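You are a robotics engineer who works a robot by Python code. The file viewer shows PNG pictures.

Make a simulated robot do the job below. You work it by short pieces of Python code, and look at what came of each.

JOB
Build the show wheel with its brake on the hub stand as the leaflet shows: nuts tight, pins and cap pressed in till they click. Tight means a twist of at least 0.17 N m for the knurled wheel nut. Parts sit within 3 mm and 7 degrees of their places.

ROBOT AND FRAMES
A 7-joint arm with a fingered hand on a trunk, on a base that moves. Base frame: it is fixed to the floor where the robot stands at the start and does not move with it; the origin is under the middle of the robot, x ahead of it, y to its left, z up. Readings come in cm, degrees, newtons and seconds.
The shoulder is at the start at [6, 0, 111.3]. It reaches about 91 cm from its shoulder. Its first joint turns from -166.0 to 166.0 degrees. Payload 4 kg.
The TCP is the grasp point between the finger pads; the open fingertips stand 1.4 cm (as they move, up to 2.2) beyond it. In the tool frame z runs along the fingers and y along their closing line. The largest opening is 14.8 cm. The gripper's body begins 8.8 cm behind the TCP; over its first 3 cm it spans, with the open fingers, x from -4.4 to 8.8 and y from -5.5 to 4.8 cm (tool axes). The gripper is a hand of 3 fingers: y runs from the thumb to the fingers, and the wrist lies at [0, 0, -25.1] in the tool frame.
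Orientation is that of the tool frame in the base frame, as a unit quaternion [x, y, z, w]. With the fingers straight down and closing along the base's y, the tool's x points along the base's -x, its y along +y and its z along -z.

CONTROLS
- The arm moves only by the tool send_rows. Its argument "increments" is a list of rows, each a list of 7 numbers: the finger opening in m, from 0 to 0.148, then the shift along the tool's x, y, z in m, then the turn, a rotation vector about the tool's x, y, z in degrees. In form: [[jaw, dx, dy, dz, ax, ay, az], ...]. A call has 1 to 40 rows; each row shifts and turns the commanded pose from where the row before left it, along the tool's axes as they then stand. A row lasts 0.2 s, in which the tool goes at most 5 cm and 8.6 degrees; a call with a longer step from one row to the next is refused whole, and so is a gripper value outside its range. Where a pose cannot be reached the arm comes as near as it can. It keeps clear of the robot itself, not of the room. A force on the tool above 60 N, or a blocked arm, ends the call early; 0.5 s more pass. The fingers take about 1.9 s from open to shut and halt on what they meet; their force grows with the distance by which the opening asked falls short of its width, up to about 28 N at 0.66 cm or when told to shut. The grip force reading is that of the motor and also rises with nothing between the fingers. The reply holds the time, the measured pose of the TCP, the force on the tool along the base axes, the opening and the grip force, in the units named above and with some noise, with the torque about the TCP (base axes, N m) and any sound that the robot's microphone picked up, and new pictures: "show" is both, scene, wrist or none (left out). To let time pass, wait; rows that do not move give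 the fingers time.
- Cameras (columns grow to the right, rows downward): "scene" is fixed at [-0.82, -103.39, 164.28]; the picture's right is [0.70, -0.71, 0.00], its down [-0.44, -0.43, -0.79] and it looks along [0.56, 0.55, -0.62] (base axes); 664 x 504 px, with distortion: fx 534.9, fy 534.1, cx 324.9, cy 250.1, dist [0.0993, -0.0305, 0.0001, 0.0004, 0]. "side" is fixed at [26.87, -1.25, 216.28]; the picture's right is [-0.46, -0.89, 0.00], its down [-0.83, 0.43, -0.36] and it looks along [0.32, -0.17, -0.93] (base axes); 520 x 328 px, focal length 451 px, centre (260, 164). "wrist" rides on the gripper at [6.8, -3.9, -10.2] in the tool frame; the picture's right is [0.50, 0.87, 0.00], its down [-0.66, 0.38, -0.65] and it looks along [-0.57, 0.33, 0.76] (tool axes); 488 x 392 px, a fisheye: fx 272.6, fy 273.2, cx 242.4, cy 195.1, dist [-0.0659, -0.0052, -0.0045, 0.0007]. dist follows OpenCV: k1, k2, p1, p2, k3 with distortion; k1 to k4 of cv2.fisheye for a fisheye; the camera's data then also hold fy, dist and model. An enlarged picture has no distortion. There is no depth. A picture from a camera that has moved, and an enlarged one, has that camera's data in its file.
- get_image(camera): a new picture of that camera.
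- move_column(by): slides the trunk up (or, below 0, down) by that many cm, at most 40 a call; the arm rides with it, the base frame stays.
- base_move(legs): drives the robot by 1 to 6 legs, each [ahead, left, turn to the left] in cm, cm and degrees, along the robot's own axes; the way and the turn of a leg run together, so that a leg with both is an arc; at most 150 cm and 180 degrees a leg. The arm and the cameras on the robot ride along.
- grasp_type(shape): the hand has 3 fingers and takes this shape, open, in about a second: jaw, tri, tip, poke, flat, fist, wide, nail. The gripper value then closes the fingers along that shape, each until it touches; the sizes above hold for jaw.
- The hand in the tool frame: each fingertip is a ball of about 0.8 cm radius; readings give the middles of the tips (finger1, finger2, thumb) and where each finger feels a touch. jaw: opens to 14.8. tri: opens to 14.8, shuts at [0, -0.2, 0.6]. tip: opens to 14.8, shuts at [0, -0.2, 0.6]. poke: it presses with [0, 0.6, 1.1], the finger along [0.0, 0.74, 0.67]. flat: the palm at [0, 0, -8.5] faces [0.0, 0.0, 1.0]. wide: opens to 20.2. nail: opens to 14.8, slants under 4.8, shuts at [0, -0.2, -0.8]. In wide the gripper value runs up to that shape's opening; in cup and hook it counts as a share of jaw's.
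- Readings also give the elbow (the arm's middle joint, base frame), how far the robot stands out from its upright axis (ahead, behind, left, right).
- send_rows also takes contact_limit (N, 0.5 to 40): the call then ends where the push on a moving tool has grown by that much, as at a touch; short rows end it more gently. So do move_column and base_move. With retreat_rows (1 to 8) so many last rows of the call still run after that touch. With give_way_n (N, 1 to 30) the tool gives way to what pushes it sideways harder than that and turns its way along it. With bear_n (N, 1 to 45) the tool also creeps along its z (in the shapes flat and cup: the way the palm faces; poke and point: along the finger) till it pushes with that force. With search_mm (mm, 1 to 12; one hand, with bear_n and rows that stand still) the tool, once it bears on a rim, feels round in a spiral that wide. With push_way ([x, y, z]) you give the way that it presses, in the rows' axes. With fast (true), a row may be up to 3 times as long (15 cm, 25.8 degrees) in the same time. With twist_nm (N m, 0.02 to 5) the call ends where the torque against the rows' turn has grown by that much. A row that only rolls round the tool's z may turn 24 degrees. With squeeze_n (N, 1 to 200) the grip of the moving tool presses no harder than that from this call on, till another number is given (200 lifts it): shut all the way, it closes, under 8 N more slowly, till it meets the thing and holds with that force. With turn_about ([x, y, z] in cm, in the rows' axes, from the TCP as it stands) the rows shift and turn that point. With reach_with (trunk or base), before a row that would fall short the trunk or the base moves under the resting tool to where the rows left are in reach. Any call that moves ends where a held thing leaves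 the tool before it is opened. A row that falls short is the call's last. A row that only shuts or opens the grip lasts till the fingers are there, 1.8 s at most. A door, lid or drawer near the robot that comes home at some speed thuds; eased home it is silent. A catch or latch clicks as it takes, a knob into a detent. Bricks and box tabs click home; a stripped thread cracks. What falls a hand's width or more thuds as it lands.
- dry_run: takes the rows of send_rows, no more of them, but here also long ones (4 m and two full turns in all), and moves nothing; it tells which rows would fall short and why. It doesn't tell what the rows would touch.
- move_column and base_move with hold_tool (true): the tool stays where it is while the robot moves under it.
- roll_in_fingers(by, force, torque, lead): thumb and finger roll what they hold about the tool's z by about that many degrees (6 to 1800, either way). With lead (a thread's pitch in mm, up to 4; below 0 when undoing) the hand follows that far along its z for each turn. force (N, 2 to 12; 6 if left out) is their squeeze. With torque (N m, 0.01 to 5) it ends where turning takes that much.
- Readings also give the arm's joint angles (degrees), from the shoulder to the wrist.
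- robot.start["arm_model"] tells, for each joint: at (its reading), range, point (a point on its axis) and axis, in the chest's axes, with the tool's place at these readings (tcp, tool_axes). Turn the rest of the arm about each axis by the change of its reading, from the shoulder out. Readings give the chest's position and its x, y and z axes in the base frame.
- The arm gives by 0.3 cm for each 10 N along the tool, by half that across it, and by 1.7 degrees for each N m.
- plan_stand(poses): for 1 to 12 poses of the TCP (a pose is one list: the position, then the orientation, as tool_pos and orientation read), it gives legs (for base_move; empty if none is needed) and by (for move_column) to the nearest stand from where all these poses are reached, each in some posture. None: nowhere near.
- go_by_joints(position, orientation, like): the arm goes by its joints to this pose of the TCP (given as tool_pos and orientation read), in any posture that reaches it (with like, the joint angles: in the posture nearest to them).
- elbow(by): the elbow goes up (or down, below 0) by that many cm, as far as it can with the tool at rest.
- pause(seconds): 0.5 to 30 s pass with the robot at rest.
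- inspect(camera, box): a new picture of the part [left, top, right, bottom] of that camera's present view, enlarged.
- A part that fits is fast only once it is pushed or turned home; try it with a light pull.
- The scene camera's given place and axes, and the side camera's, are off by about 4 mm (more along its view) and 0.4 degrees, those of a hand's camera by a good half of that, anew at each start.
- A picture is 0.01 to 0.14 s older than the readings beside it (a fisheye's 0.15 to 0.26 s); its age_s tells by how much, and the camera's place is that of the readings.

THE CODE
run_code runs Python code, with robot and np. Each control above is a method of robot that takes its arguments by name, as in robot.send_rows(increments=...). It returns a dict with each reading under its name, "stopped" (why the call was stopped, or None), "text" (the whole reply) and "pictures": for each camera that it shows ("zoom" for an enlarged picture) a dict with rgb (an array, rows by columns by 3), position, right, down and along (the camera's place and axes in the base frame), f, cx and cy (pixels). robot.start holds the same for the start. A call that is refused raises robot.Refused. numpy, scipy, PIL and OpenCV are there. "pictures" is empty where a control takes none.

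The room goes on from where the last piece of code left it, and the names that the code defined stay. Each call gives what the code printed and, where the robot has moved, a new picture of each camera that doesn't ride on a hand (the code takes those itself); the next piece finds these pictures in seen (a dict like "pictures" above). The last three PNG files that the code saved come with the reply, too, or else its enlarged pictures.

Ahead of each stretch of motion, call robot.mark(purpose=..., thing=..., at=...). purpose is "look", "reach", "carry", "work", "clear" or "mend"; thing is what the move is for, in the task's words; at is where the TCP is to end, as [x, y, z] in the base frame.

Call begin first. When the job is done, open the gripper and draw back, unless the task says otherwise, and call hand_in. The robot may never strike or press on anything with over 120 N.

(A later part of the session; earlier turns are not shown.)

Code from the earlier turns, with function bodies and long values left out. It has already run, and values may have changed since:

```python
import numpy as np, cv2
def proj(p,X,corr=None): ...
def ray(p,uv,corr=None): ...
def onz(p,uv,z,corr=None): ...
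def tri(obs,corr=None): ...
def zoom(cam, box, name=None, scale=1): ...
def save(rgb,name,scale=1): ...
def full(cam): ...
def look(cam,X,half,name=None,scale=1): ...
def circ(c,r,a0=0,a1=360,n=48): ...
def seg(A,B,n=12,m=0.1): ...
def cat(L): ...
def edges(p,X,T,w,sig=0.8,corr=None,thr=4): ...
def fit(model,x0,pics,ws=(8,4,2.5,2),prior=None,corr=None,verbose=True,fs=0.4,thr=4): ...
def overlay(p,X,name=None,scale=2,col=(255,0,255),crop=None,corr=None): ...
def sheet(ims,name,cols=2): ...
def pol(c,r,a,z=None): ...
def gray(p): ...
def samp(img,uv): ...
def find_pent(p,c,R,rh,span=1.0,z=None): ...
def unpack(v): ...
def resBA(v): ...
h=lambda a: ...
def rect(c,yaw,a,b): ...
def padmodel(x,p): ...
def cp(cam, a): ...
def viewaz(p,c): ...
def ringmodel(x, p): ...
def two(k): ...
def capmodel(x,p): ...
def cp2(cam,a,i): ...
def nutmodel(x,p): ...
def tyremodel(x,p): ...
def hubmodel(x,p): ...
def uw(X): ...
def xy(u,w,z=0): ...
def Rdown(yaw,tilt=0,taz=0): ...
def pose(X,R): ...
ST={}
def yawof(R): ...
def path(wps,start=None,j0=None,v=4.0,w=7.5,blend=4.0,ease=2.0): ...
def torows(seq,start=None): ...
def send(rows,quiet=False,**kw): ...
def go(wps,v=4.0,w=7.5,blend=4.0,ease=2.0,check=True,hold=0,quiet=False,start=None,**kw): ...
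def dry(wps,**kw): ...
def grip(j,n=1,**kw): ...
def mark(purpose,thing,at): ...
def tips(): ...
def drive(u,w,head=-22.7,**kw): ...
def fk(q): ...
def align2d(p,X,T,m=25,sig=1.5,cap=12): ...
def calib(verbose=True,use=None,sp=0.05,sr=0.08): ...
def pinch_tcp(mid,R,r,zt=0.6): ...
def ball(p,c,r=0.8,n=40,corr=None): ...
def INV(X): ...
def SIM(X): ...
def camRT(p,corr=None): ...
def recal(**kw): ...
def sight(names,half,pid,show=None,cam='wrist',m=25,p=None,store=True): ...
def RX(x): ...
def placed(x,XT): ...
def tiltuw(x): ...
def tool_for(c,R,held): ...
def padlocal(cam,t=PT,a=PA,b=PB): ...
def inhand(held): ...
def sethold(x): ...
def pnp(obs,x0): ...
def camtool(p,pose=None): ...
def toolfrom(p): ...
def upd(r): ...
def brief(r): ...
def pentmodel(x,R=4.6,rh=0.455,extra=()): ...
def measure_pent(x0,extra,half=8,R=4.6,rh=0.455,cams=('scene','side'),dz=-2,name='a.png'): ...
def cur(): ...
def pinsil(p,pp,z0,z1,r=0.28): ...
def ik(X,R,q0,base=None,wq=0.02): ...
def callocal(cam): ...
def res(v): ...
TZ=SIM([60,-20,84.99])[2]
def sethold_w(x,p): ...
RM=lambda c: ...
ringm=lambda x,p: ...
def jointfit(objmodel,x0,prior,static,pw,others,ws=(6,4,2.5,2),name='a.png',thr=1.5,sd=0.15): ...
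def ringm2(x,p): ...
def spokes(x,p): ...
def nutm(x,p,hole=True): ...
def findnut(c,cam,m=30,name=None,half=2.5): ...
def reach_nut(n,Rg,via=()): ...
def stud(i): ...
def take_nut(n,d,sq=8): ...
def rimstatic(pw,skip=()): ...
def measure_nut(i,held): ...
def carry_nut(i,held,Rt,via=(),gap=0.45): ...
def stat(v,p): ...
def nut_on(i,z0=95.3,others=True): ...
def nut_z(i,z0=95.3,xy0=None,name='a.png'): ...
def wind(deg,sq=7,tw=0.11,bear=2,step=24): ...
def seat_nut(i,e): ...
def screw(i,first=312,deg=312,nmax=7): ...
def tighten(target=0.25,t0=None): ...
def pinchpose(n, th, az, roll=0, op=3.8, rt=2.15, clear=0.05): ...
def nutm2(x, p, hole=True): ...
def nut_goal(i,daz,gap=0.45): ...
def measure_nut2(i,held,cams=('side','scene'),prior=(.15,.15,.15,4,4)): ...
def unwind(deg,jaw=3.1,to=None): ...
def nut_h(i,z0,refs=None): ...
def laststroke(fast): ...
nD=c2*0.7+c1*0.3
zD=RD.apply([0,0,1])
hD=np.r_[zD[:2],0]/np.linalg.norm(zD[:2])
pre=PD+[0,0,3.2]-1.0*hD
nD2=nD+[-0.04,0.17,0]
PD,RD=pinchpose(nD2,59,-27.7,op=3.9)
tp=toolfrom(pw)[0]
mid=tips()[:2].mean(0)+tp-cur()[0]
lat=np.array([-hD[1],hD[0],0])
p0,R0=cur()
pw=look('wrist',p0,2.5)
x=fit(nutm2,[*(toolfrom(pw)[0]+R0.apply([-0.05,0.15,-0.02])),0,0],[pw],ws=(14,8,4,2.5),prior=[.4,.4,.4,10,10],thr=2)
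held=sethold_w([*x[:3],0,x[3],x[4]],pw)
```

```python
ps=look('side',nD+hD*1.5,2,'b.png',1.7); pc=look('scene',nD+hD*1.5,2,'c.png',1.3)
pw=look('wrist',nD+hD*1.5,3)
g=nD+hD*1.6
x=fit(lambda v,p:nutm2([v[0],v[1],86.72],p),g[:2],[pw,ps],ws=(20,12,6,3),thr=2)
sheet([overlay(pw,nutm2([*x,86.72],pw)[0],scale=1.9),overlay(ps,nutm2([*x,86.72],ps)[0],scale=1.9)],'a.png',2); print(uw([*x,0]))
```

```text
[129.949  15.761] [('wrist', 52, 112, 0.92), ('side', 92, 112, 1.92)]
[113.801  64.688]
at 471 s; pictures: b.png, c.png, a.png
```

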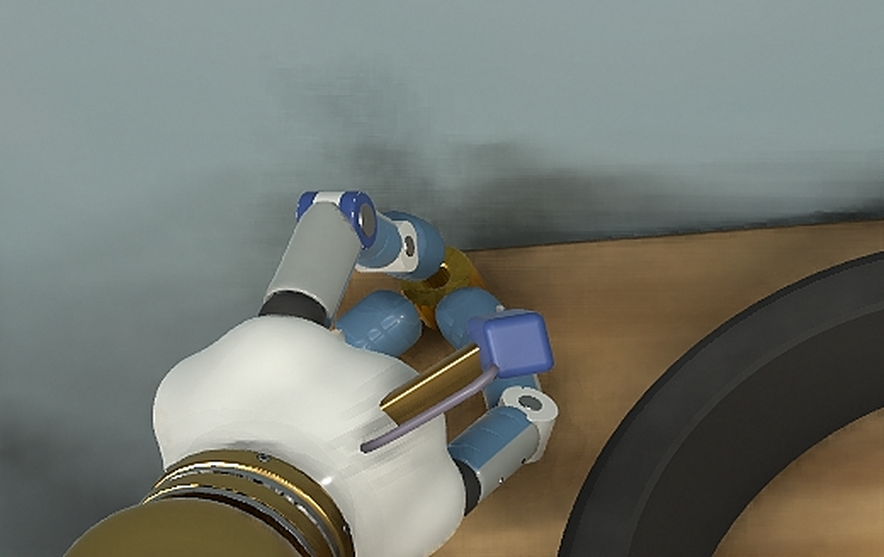

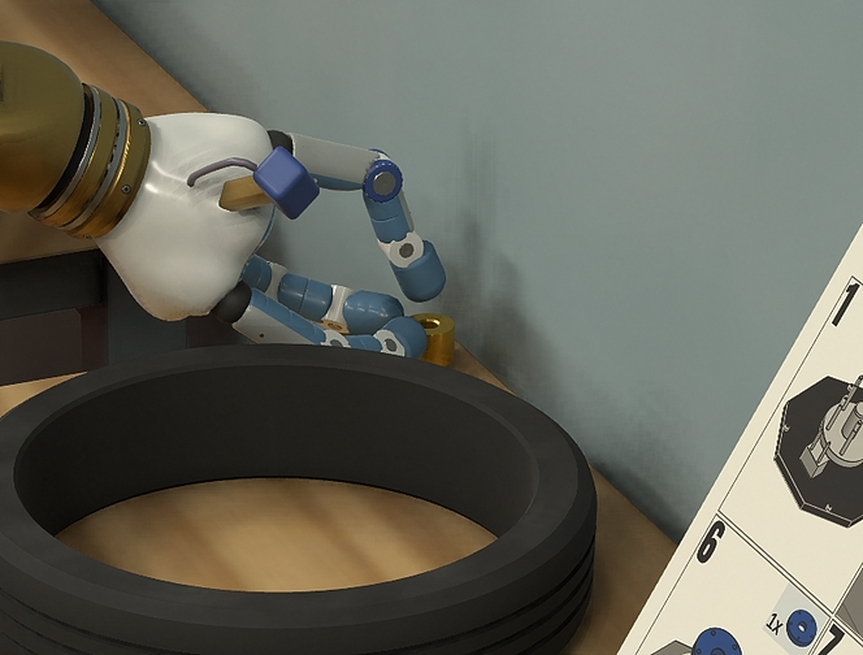

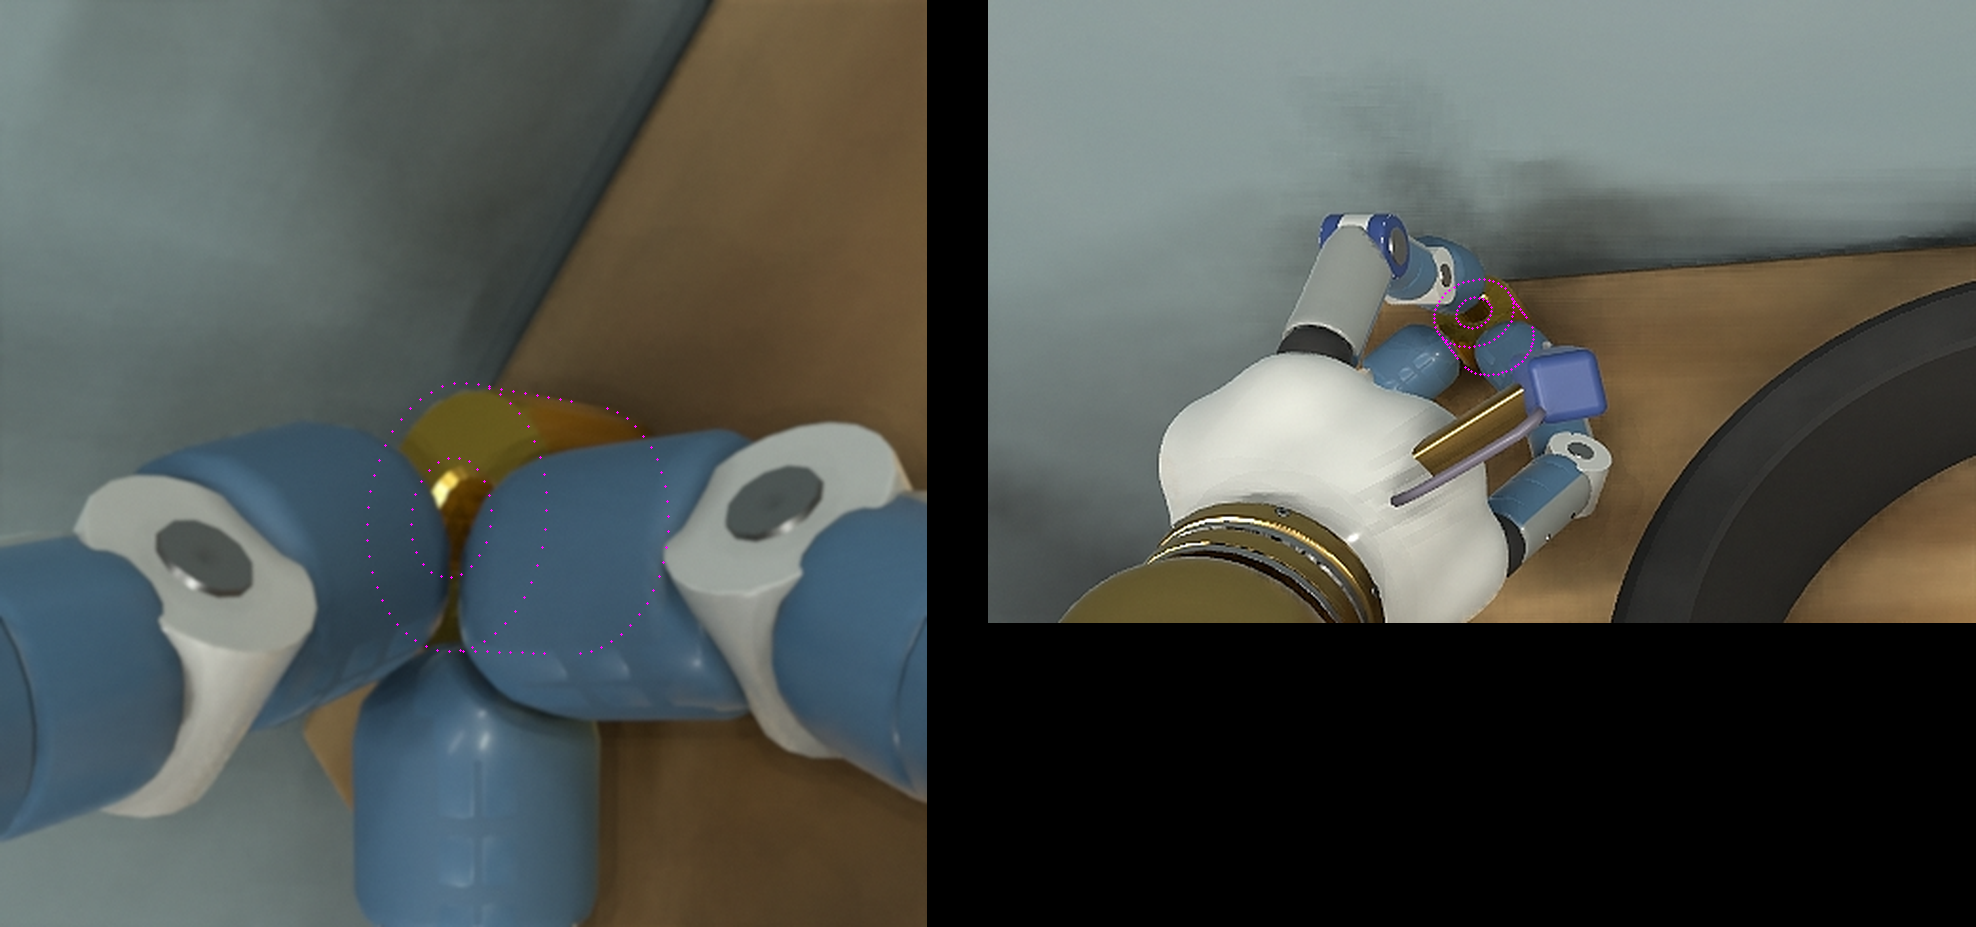

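```python
pa=zoom('side',[0,110,90,200],'a.png',1.6); pb=zoom('side',[440,90,520,170],'b.png',1.6); pcx=zoom('scene',[560,330,664,504],'c.png',1.3)
print(pa['rgb'].shape,pb['rgb'].shape,pcx['rgb'].shape)
```

```text
(328, 520, 3) (328, 520, 3) (504, 664, 3)
at 471 s; pictures: a.png, b.png, c.png
```

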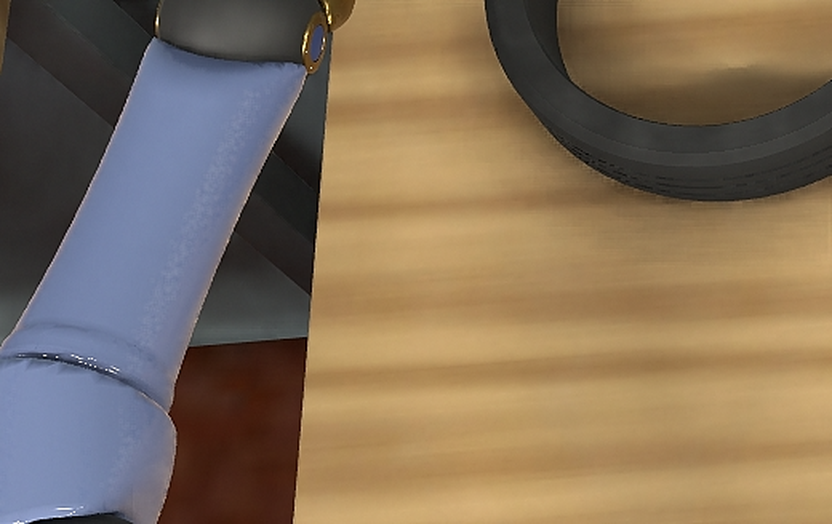

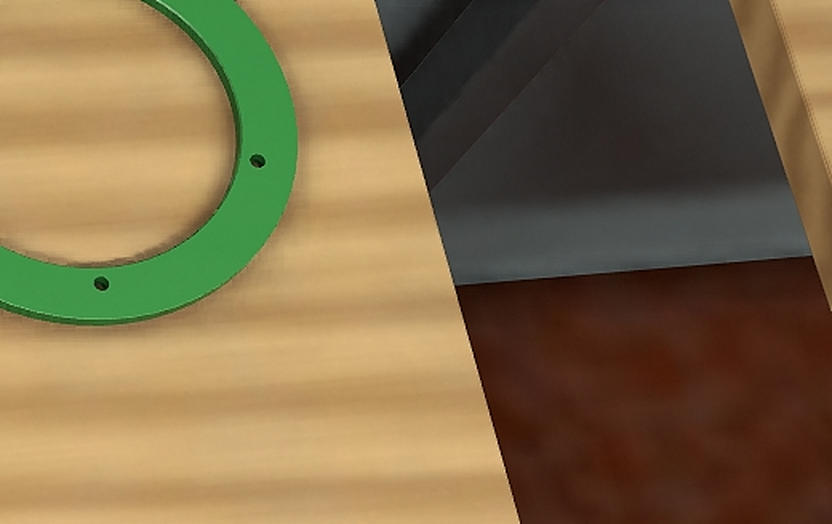

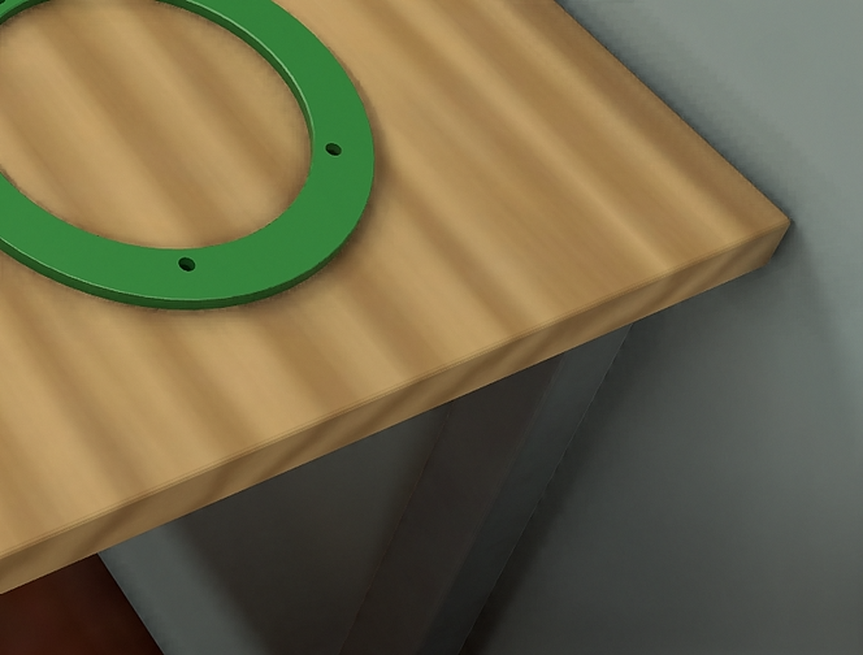

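```python
for p,pxs,s in [(pa,[(190,347),(305,337)],1.6),(pb,[(460,286),(810,256)],1.6),(pcx,[(102,558),(160,650)],1.3)]:
    print([uw(onz(p,np.array(px)/s,0.0)).round(2) for px in pxs])
print('table back corner',uw(onz(pcx,np.array((790,224))/1.3,TZ)))
nD3=np.r_[129.93,15.70,86.72]
q0=np.array(ST['joint angles'])
for bu,bz in ((20.05,111.2),(20.05,103),(21.2,111.2),(21.2,103)):
  for th in (55,59,63,66):
    P,R=pinchpose(nD3+0.3*hD,th,-25.7,op=3.5)
    q,e,_=ik(P,R,q0,base=(bu,60.6,-22.3,bz)); print(bu,bz,th,q,e,'thumb u',uw(P+R.apply([0,-2.55,0.6]))[0].round(2))
```

```text
[array([116.21, 118.26]), array([116.26, 108.26])]
[array([ 116.38, -106.6 ]), array([ 116.47, -135.44])]
[array([116.57, -27.19]), array([116.41, -35.66])]
table back corner [115.769 -60.968]
20.05 111.2 55 [  -9.9   97.1  -78.1   12.6 -100.6  -24.1    0.9] 1.94 thumb u 116.18
20.05 111.2 59 [ -10.1   98.4  -79.2   12.7 -100.   -19.7    1.7] 1.22 thumb u 115.97
20.05 111.2 63 [-10.3  99.8 -80.7  12.7 -99.4 -15.1   2.8] 0.62 thumb u 115.75
20.05 111.2 66 [-10.5 101.  -81.8  12.9 -99.1 -11.4   3.8] 0.25 thumb u 115.58
20.05 103 55 [  -9.9   90.3  -80.1   12.6 -100.4  -31.4    1.2] 1.3 thumb u 116.18
20.05 103 59 [ -10.1   91.4  -80.7   12.7 -100.3  -27.3    1.8] 0.42 thumb u 115.97
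20.05 103 63 [-15.8  90.2 -73.5  25.  -92.4 -20.4 -14. ] 0.0 thumb u 115.75
20.05 103 66 [-18.6  89.1 -68.5  31.7 -81.5 -15.6 -29.8] 0.0 thumb u 115.58
21.2 111.2 55 [ -10.    97.2  -79.3   12.7 -100.   -25.     1.5] 0.88 thumb u 116.18
21.2 111.2 59 [-10.3  98.5 -80.4  12.9 -99.3 -20.5   2.2] 0.15 thumb u 115.97
21.2 111.2 63 [-16.4  96.2 -68.   26.5 -84.4 -12.9 -24.9] 0.0 thumb u 115.75
21.2 111.2 66 [-19.5  99.3 -78.6  31.  -57.8 -12.9 -39.9] 0.01 thumb u 115.58
21.2 103 55 [ -10.1   90.1  -80.5   12.8 -100.5  -32.6    1.6] 0.27 thumb u 116.18
21.2 103 59 [-17.7  88.1 -72.6  29.1 -92.3 -25.2 -16.1] 0.0 thumb u 115.97
21.2 103 63 [-21.1  86.9 -68.   37.3 -80.4 -19.1 -32.6] 0.0 thumb u 115.75
21.2 103 66 [-23.8  89.7 -75.2  41.2 -62.3 -19.1 -42.9] 0.0 thumb u 115.58
at 471 s; pictures: none, as the robot has not moved
```

```python
mark('mend','wheel nut',pinchpose(nD3,63,-25.7,op=3.4)[0])
p0,R0=cur()
r=go([(p0+[0,0,2.3]-0.2*hD,R0,3.4)],v=0.8,quiet=True)
r=robot.move_column(by=-10,hold_tool=True); upd(r); print(brief(r)); 
pw=look('wrist',nD3,4); ps=look('side',nD3,2); pc=look('scene',nD3,1.5)
xs=fit(lambda v,p:nutm2([v[0],v[1],86.72],p),nD3[:2],[ps,pc],ws=(8,5,3,2),thr=2); print(uw([*xs,0]))
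xw=fit(nutm2,[*xs,86.72,0,0],[pw],ws=(14,8,4,2.5),prior=[.4,.4,.2,.3,.3],thr=2); print(uw(xw[:3]),toolfrom(pw)[0],cur()[0])
sheet([overlay(pw,nutm2(xw,pw)[0],scale=1.9),overlay(ps,nutm2([*xs,86.72],ps)[0],scale=1.9)],'a.png',2)
```

```text
t: 474.0; tool_pos: [128.21, 16.39, 89.94]; wrist_force: [0.3, 0.3, -0.3]; wrist_torque: [0.0, 0.01, 0.03]; gripper_width: 3.44; finger_force: 0.1; fingertips: [[2.07, 1.18, 0.62], [-2.09, 1.22, 0.71], [-0.06, -2.48, 0.6]]; joint angles: [-22.6, 82.7, -71.9, 38.1, -93.9, -26.9, -17.4]; TCP: [128.28, 16.41, 89.92]; yaw: 61.92; z_axis: [0.757, -0.4032, -0.5142]
None
[130.117  15.697] [('side', 89, 112, 0.42), ('scene', 90, 112, 0.32)]
[113.98   64.694]
[129.883  15.779  86.8    -0.729   0.195] [('wrist', 74, 112, 0.24)]
[113.733  64.679] [128.353  16.437  89.91 ] [128.282  16.413  89.925]
at 474 s; pictures: scene, side, a.png
```

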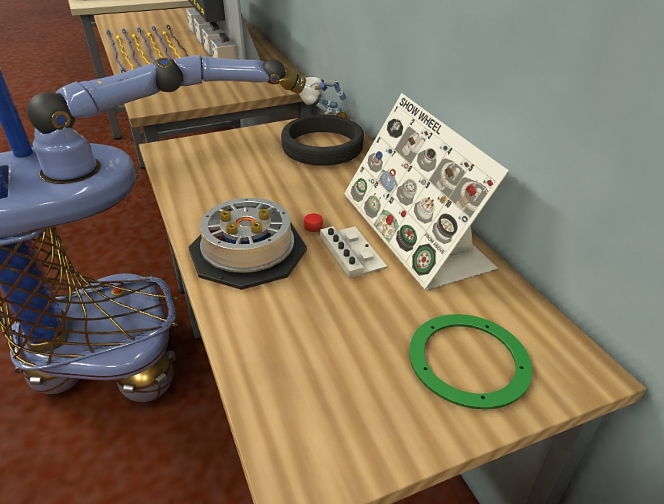

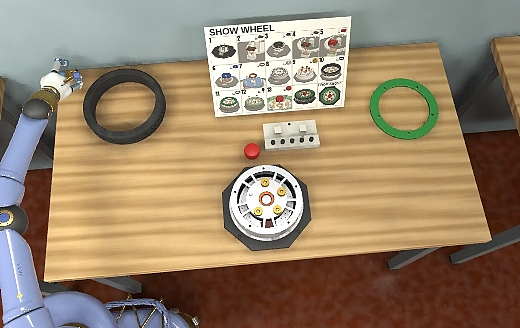

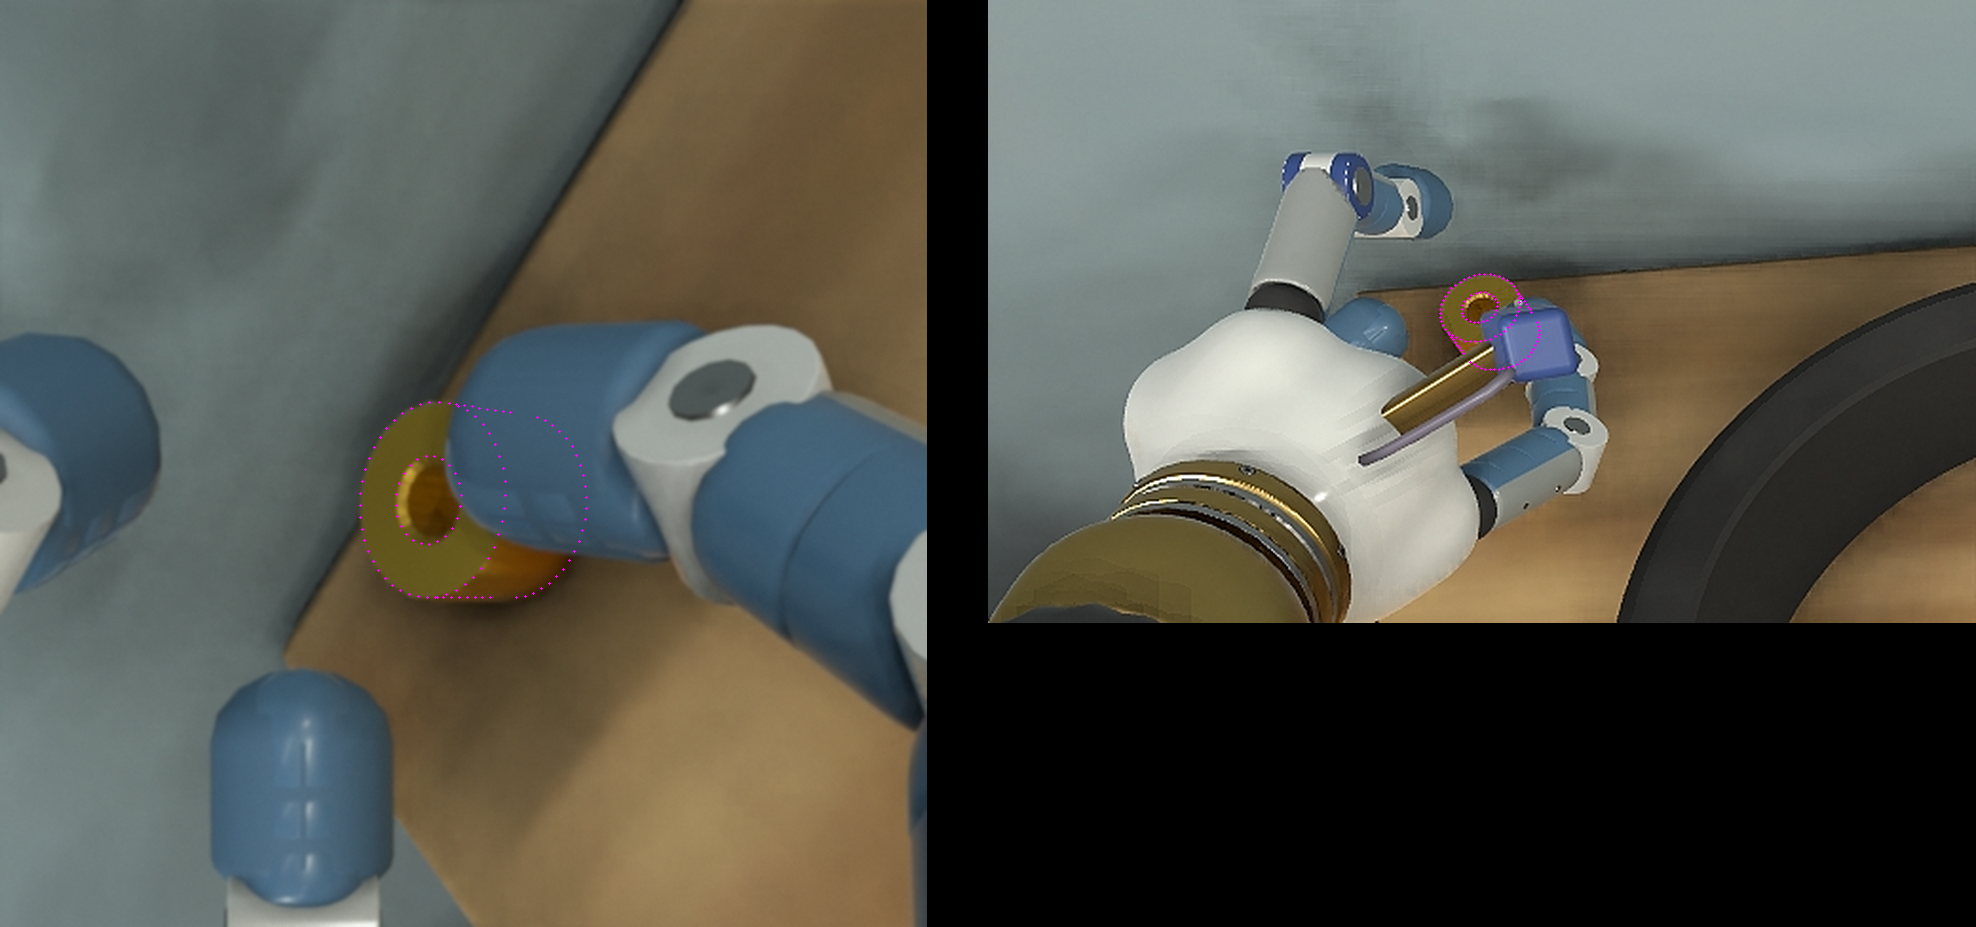

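```python
def balls(p,C,r=0.8):
    out=[]
    for c in C:
        v=c-np.array(p['position']); v/=np.linalg.norm(v); a=np.cross(v,[0,0,1.]); a/=np.linalg.norm(a); b=np.cross(v,a)
        out+= [c+r*(np.cos(t)*a+np.sin(t)*b) for t in np.linspace(0,2*np.pi,36,endpoint=False)]+[c]
    return np.array(out)
T3=tips(); tw,Rw=toolfrom(pw)
T3w=tw+Rw.apply(np.array(ST['fingertips']))
ps=look('side',T3.mean(0),1.5); pc=look('scene',T3.mean(0),1.5); pw=look('wrist',T3.mean(0),4)
tw,Rw=toolfrom(pw); T3w=tw+Rw.apply(np.array(ST['fingertips']))
def cropat(im,c,h):
    return im
a=overlay(ps,balls(ps,T3),'a.png',3,crop=None); b=overlay(pc,balls(pc,T3),'b.png',2.5); c=overlay(pw,balls(pw,T3w),'c.png',2)
```

```text
at 474 s; pictures: a.png, b.png, c.png
```

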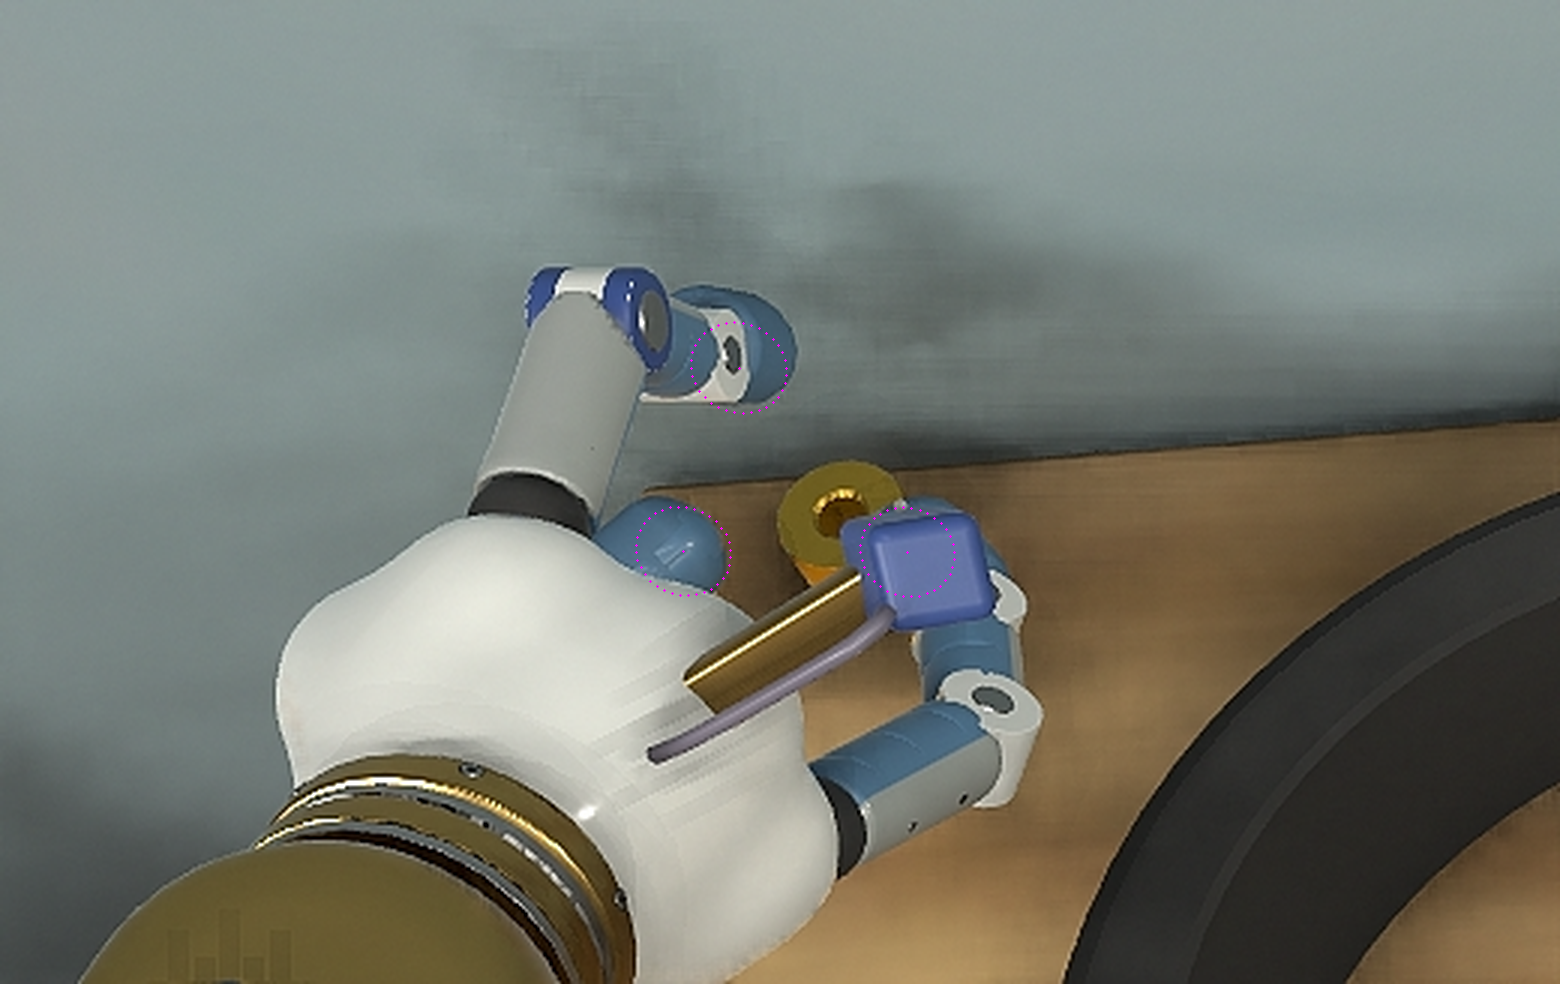

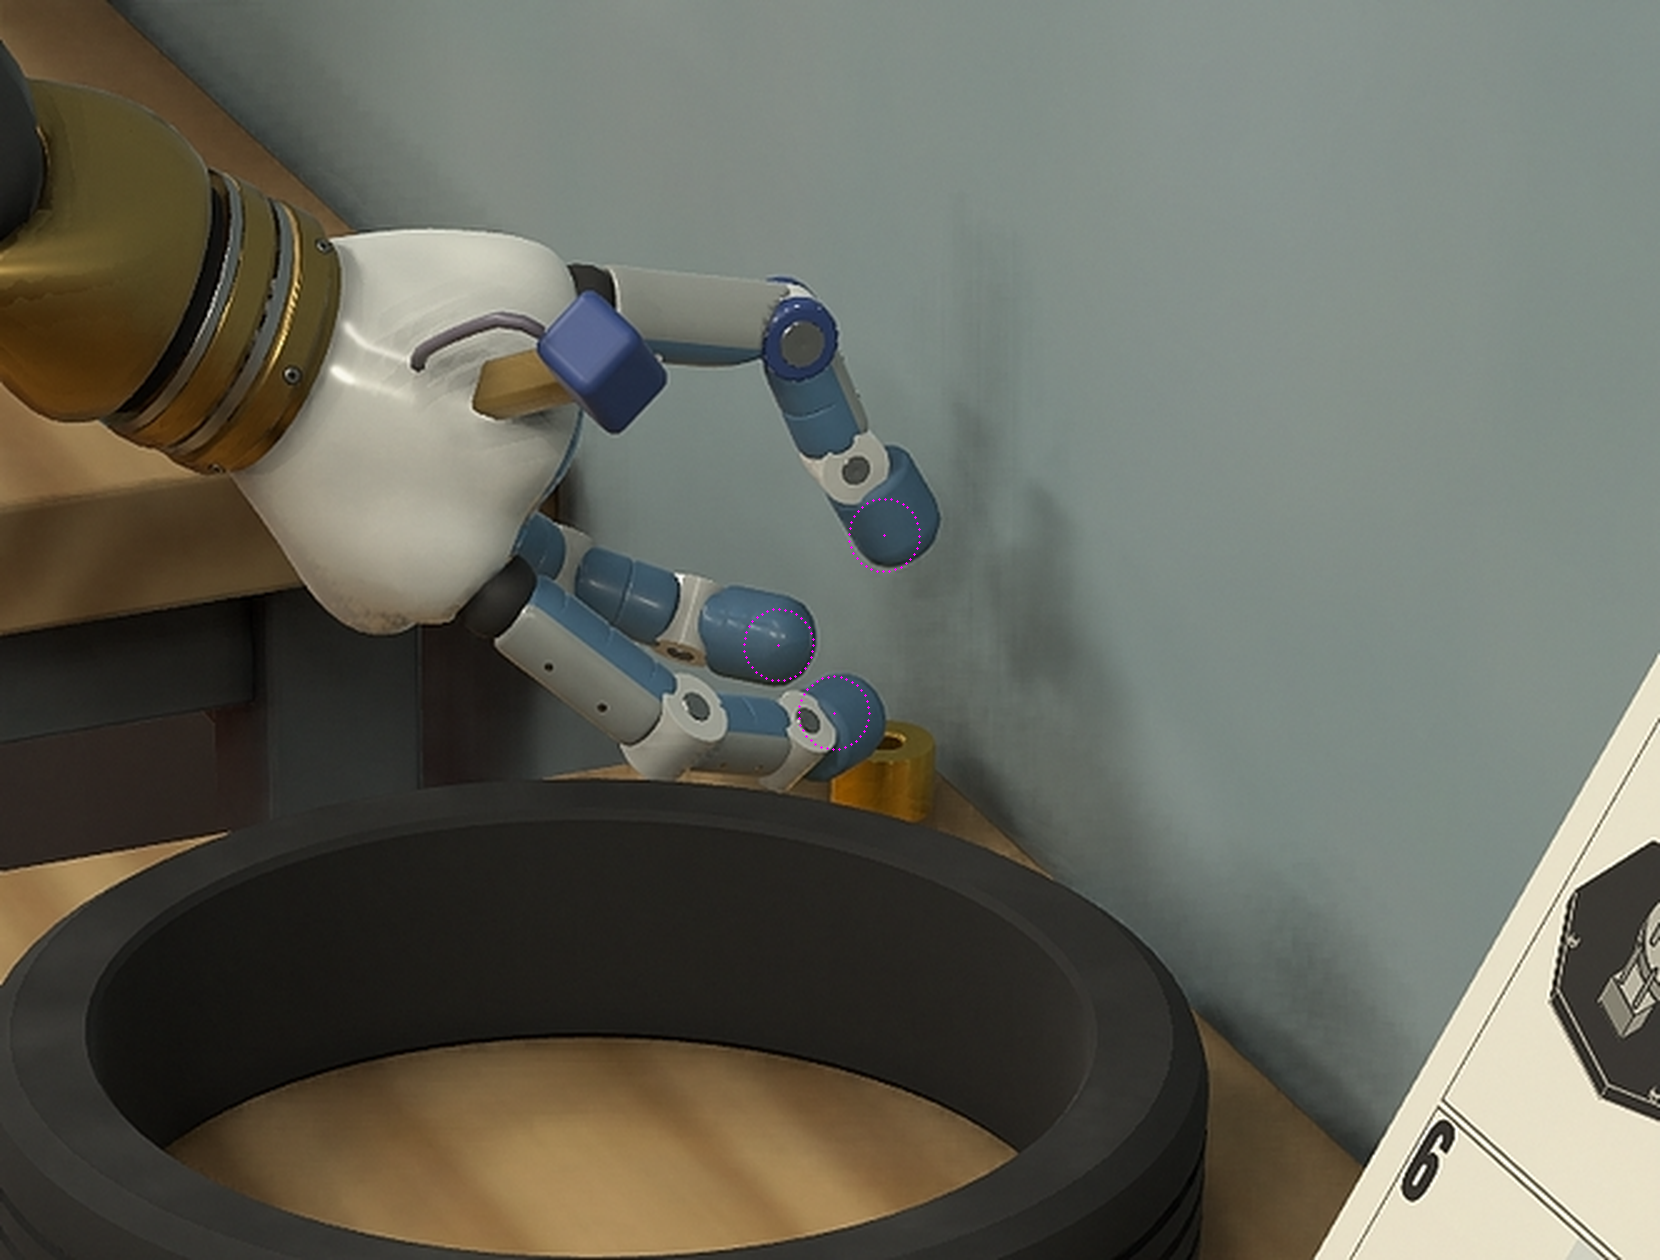

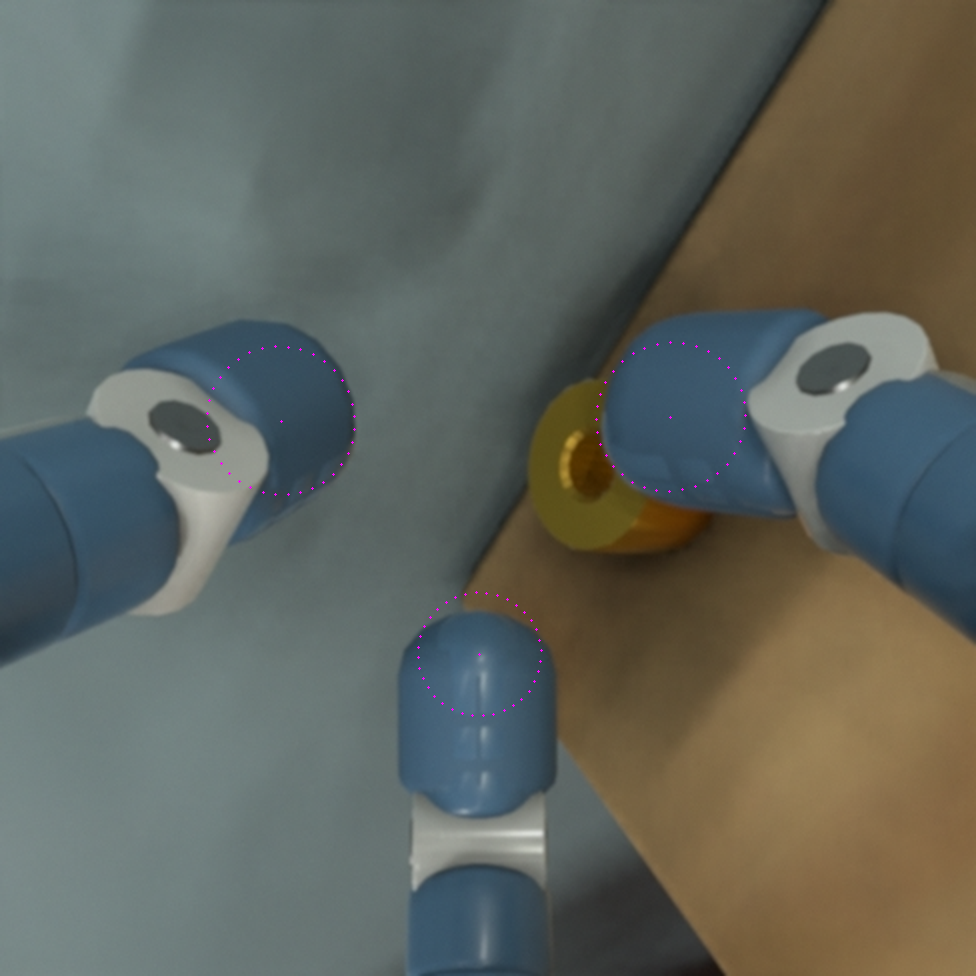

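```python
azD=-25.7; hD=np.array([np.cos(np.radians(azD)),np.sin(np.radians(azD)),0]); lat=np.array([-hD[1],hD[0],0])
nR=np.r_[129.83,15.76,86.72]
PD,RD=pinchpose(nR+0.25*hD,63,azD,op=3.4,rt=2.05,clear=0.0); print(PD,ik(PD,RD,np.array(ST['joint angles']))[:2])
r=go([(PD+[0,0,1.9]-0.5*hD,RD,3.4),(PD+[0,0,1.7],RD,3.4)],v=0.5,w=2,blend=0.2,contact_limit=4,hold=2)
pw=look('wrist',nR,4); xw=fit(nutm2,[*nR,0,0],[pw],ws=(14,8,4,2.5),prior=[.4,.4,.1,.3,.3],thr=2); overlay(pw,nutm2(xw,pw)[0],'a.png',1.5)
def rel(xw,pw):
    tw,Rw=toolfrom(pw); T=tw+Rw.apply(np.array(ST['fingertips'])); m=T[:2].mean(0); d=xw[:3]-m
    print('nut - finger line: fwd',round(d@hD,2),'left',round(d@lat,2),'top above tips',round(d[2],2),'thumb u',uw(T[2])[0].round(2)); return d
d=rel(xw,pw); pc=look('scene',nR+[0,0,2],1.5,'b.png',1.5)
```

```text
[129.993  15.682  87.328] (array([-17.5,  87.5, -70.4,  29.1, -91.6, -20.8, -18.8]), 0.0)
stopped: stopped in row 9: the force on the tool changed by as much as was asked; the commanded pose now lies on the row's line, as far along as the tool got; t: 476.5; tool_pos: [129.91, 15.66, 88.96]; wrist_force: [-5.5, 1.4, 1.2]; mean force: [-3.13, 1.79, 1.1]; wrist_torque: [-0.06, -0.11, 0.01]; gripper_width: 3.37; finger_force: 0.0; fingertips: [[2.07, 1.18, 0.62], [-2.09, 1.22, 0.71], [-0.01, -2.32, 0.45]]; touch: [None, None, [-0.54, -2.54, 1.47]]; joint angles: [-17.9, 85.9, -70.5, 30.1, -91.8, -22.2, -19.4]; joints allow a turn about the tool's z of: [190.0, -150.0]; stopped in row 9: the force on the tool changed by as much as was asked; the commanded pose now lies on the row's line, as far along as the tool got; TCP: [129.93, 15.68, 89.04]; yaw: 64.66; z_axis: [0.8032, -0.3845, -0.4551]
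[129.779  15.79   86.958  -0.772   0.495] [('wrist', 104, 112, 0.4)]
nut - finger line: fwd -0.24 left 0.01 top above tips -0.78 thumb u 115.28
at 476 s; pictures: scene, side, a.png, b.png
```

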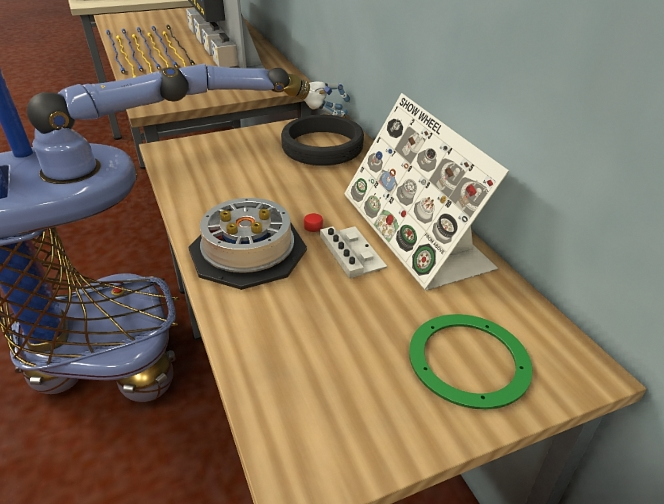

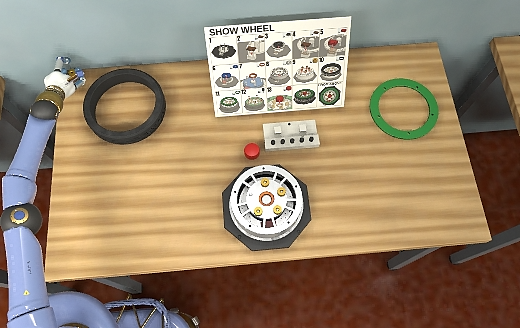

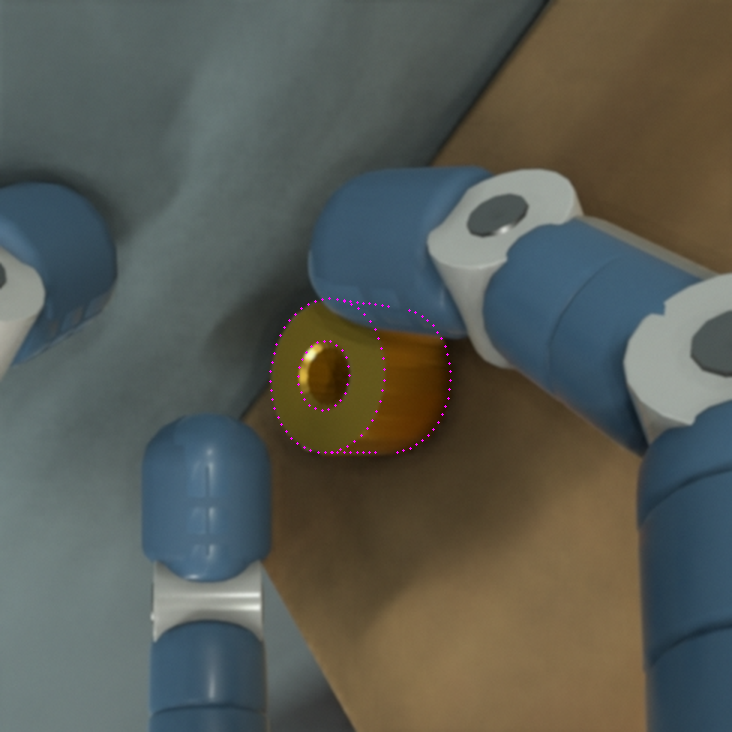

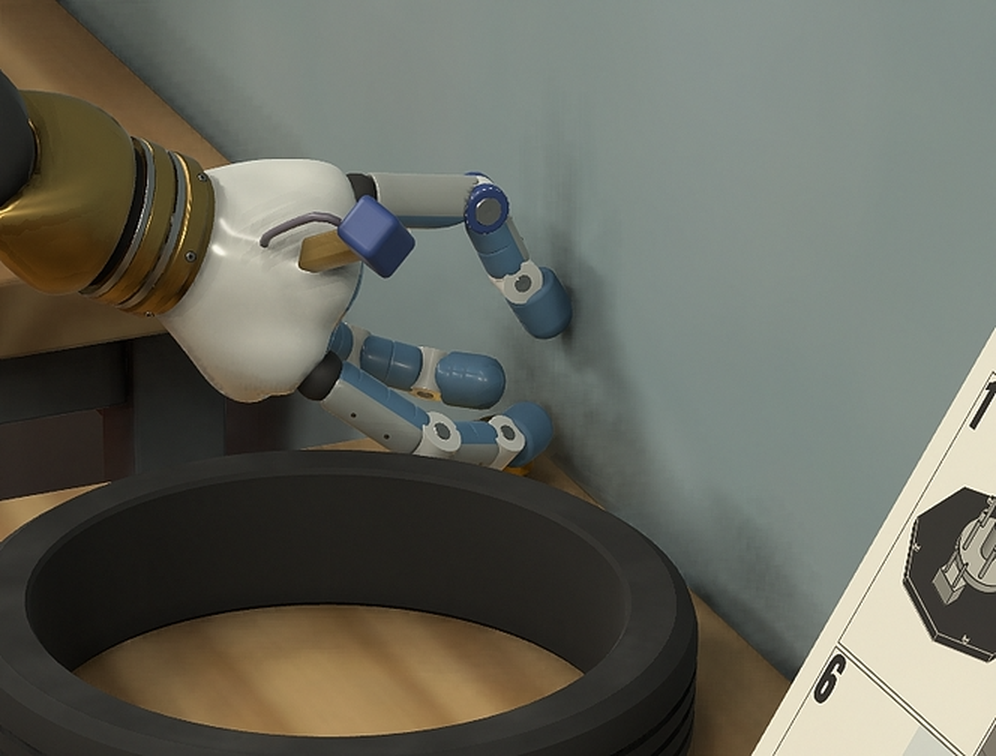

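```python
p0,R0=cur()
r=go([(p0-0.35*hD+[0,0,-0.2],R0),(p0-0.35*hD+[0,0,-1.7],R0),(p0+0.18*hD+[0,0,-1.7],R0)],v=0.45,blend=0.2,contact_limit=10,hold=2)
pw=look('wrist',nR,4); xw=fit(nutm2,[*nR,0,0],[pw],ws=(14,8,4,2.5),prior=[.4,.4,.1,.3,.3],thr=2); overlay(pw,nutm2(xw,pw)[0],'a.png',1.5)
d=rel(xw,pw); x2,_=findnut(nR,'wrist',half=4); d=rel(x2,_); print(np.round(tips(),2))
```

```text
stopped: stopped in row 9: the force on the tool changed by as much as was asked; the commanded pose now lies on the row's line, as far along as the tool got; t: 478.8; tool_pos: [129.84, 15.58, 87.4]; wrist_force: [-6.0, 3.0, -1.1]; wrist_torque: [-0.05, -0.08, 0.05]; gripper_width: 3.46; finger_force: 0.0; fingertips: [[2.07, 1.18, 0.62], [-2.09, 1.22, 0.71], [-0.05, -2.18, 0.47]]; touch: [None, None, [-0.48, -2.34, 1.34]]; joint angles: [-17.6, 87.3, -69.7, 29.5, -91.0, -20.4, -20.3]; joints allow a turn about the tool's z of: [190.0, -150.0]; stopped in row 9: the force on the tool changed by as much as was asked; the commanded pose now lies on the row's line, as far along as the tool got; TCP: [129.97, 15.59, 87.47]; yaw: 64.66; z_axis: [0.8056, -0.3861, -0.4494]
[129.799  15.718  86.921  -0.124   1.111] [('wrist', 109, 112, 0.36)]
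nut - finger line: fwd -0.39 left -0.03 top above tips 0.76 thumb u 115.41
[130.005  15.804] [('wrist', 68, 70, 0.44)]
nut - finger line: fwd -0.24 left 0.14 top above tips 0.56 thumb u 115.41
[[129.1   13.71  86.14]
 [130.95  17.43  86.05]
 [131.26  15.03  89.2 ]]
at 479 s; pictures: scene, side, a.png
```

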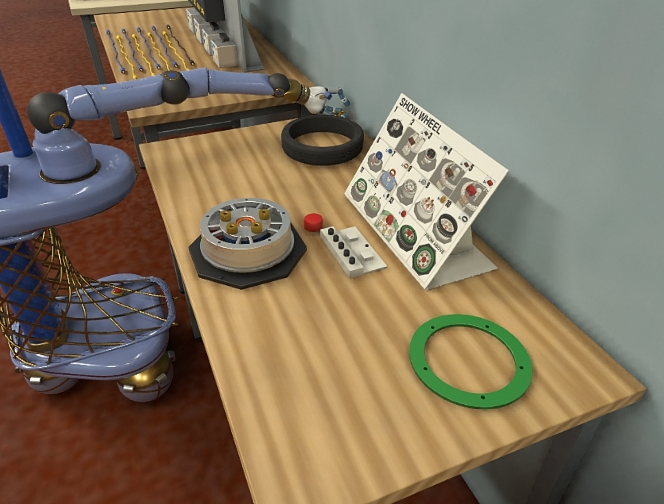

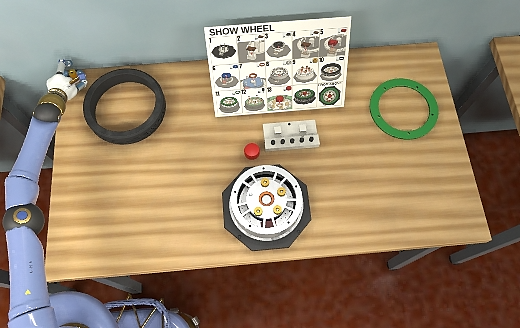

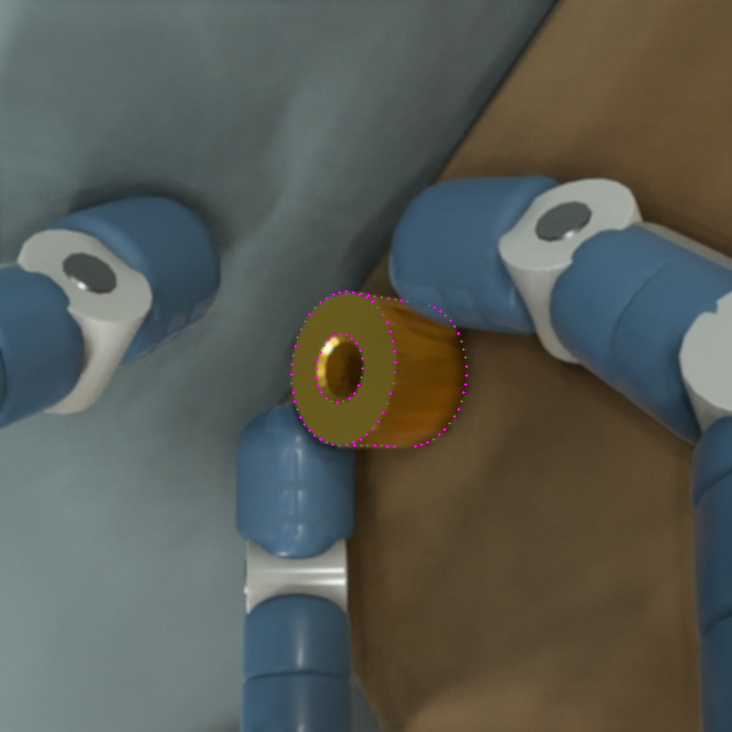

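```python
r=grip(2.1,1,squeeze_n=5)
r=send([[0.021,0,0,0,0,0,0.01]]*2)
pw=look('wrist',nR,4); tw,Rw=toolfrom(pw)
xw=fit(nutm2,[*(nR+[0,0,0.4]),0,0],[pw],ws=(16,10,5,2.5),prior=[.5,.5,.5,8,8],thr=2); overlay(pw,nutm2(xw,pw)[0],'a.png',1.5); d=rel(xw,pw)
```

```text
t: 484.0; tool_pos: [129.88, 15.58, 87.4]; wrist_force: [-0.2, -0.4, 1.2]; mean force: [-0.48, 0.2, -0.47]; wrist_torque: [-0.03, 0.05, -0.02]; gripper_width: 2.62; finger_force: 5.0; fingertips: [[1.7, 0.83, 0.52], [-1.79, 0.83, 0.49], [-0.02, -1.66, 0.35]]; touch: [[1.23, 0.9, 0.38], [-1.18, 0.8, 0.52], None]; joint angles: [-17.4, 87.4, -70.0, 29.2, -91.4, -20.6, -19.5]; joints allow a turn about the tool's z of: [190.0, -150.0]; TCP: [130.01, 15.58, 87.46]; yaw: 64.57; z_axis: [0.805, -0.3866, -0.45]
t: 484.5; tool_pos: [129.88, 15.58, 87.4]; wrist_force: [0.2, -0.1, -0.8]; wrist_torque: [-0.02, 0.0, 0.0]; gripper_width: 2.62; finger_force: 5.0; fingertips: [[1.7, 0.83, 0.52], [-1.79, 0.83, 0.49], [-0.02, -1.66, 0.35]]; touch: [[1.2, 0.87, 0.36], [-1.14, 0.8, 0.46], None]; joint angles: [-17.4, 87.4, -70.0, 29.2, -91.4, -20.6, -19.5]; joints allow a turn about the tool's z of: [190.0, -150.0]; TCP: [130.01, 15.58, 87.46]; yaw: 64.57; z_axis: [0.805, -0.3866, -0.45]
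[129.928  15.668  86.998  -0.469  -1.427] [('wrist', 106, 112, 0.28)]
nut - finger line: fwd -0.31 left -0.06 top above tips 0.44 thumb u 115.11
at 485 s; pictures: scene, side, a.png
```

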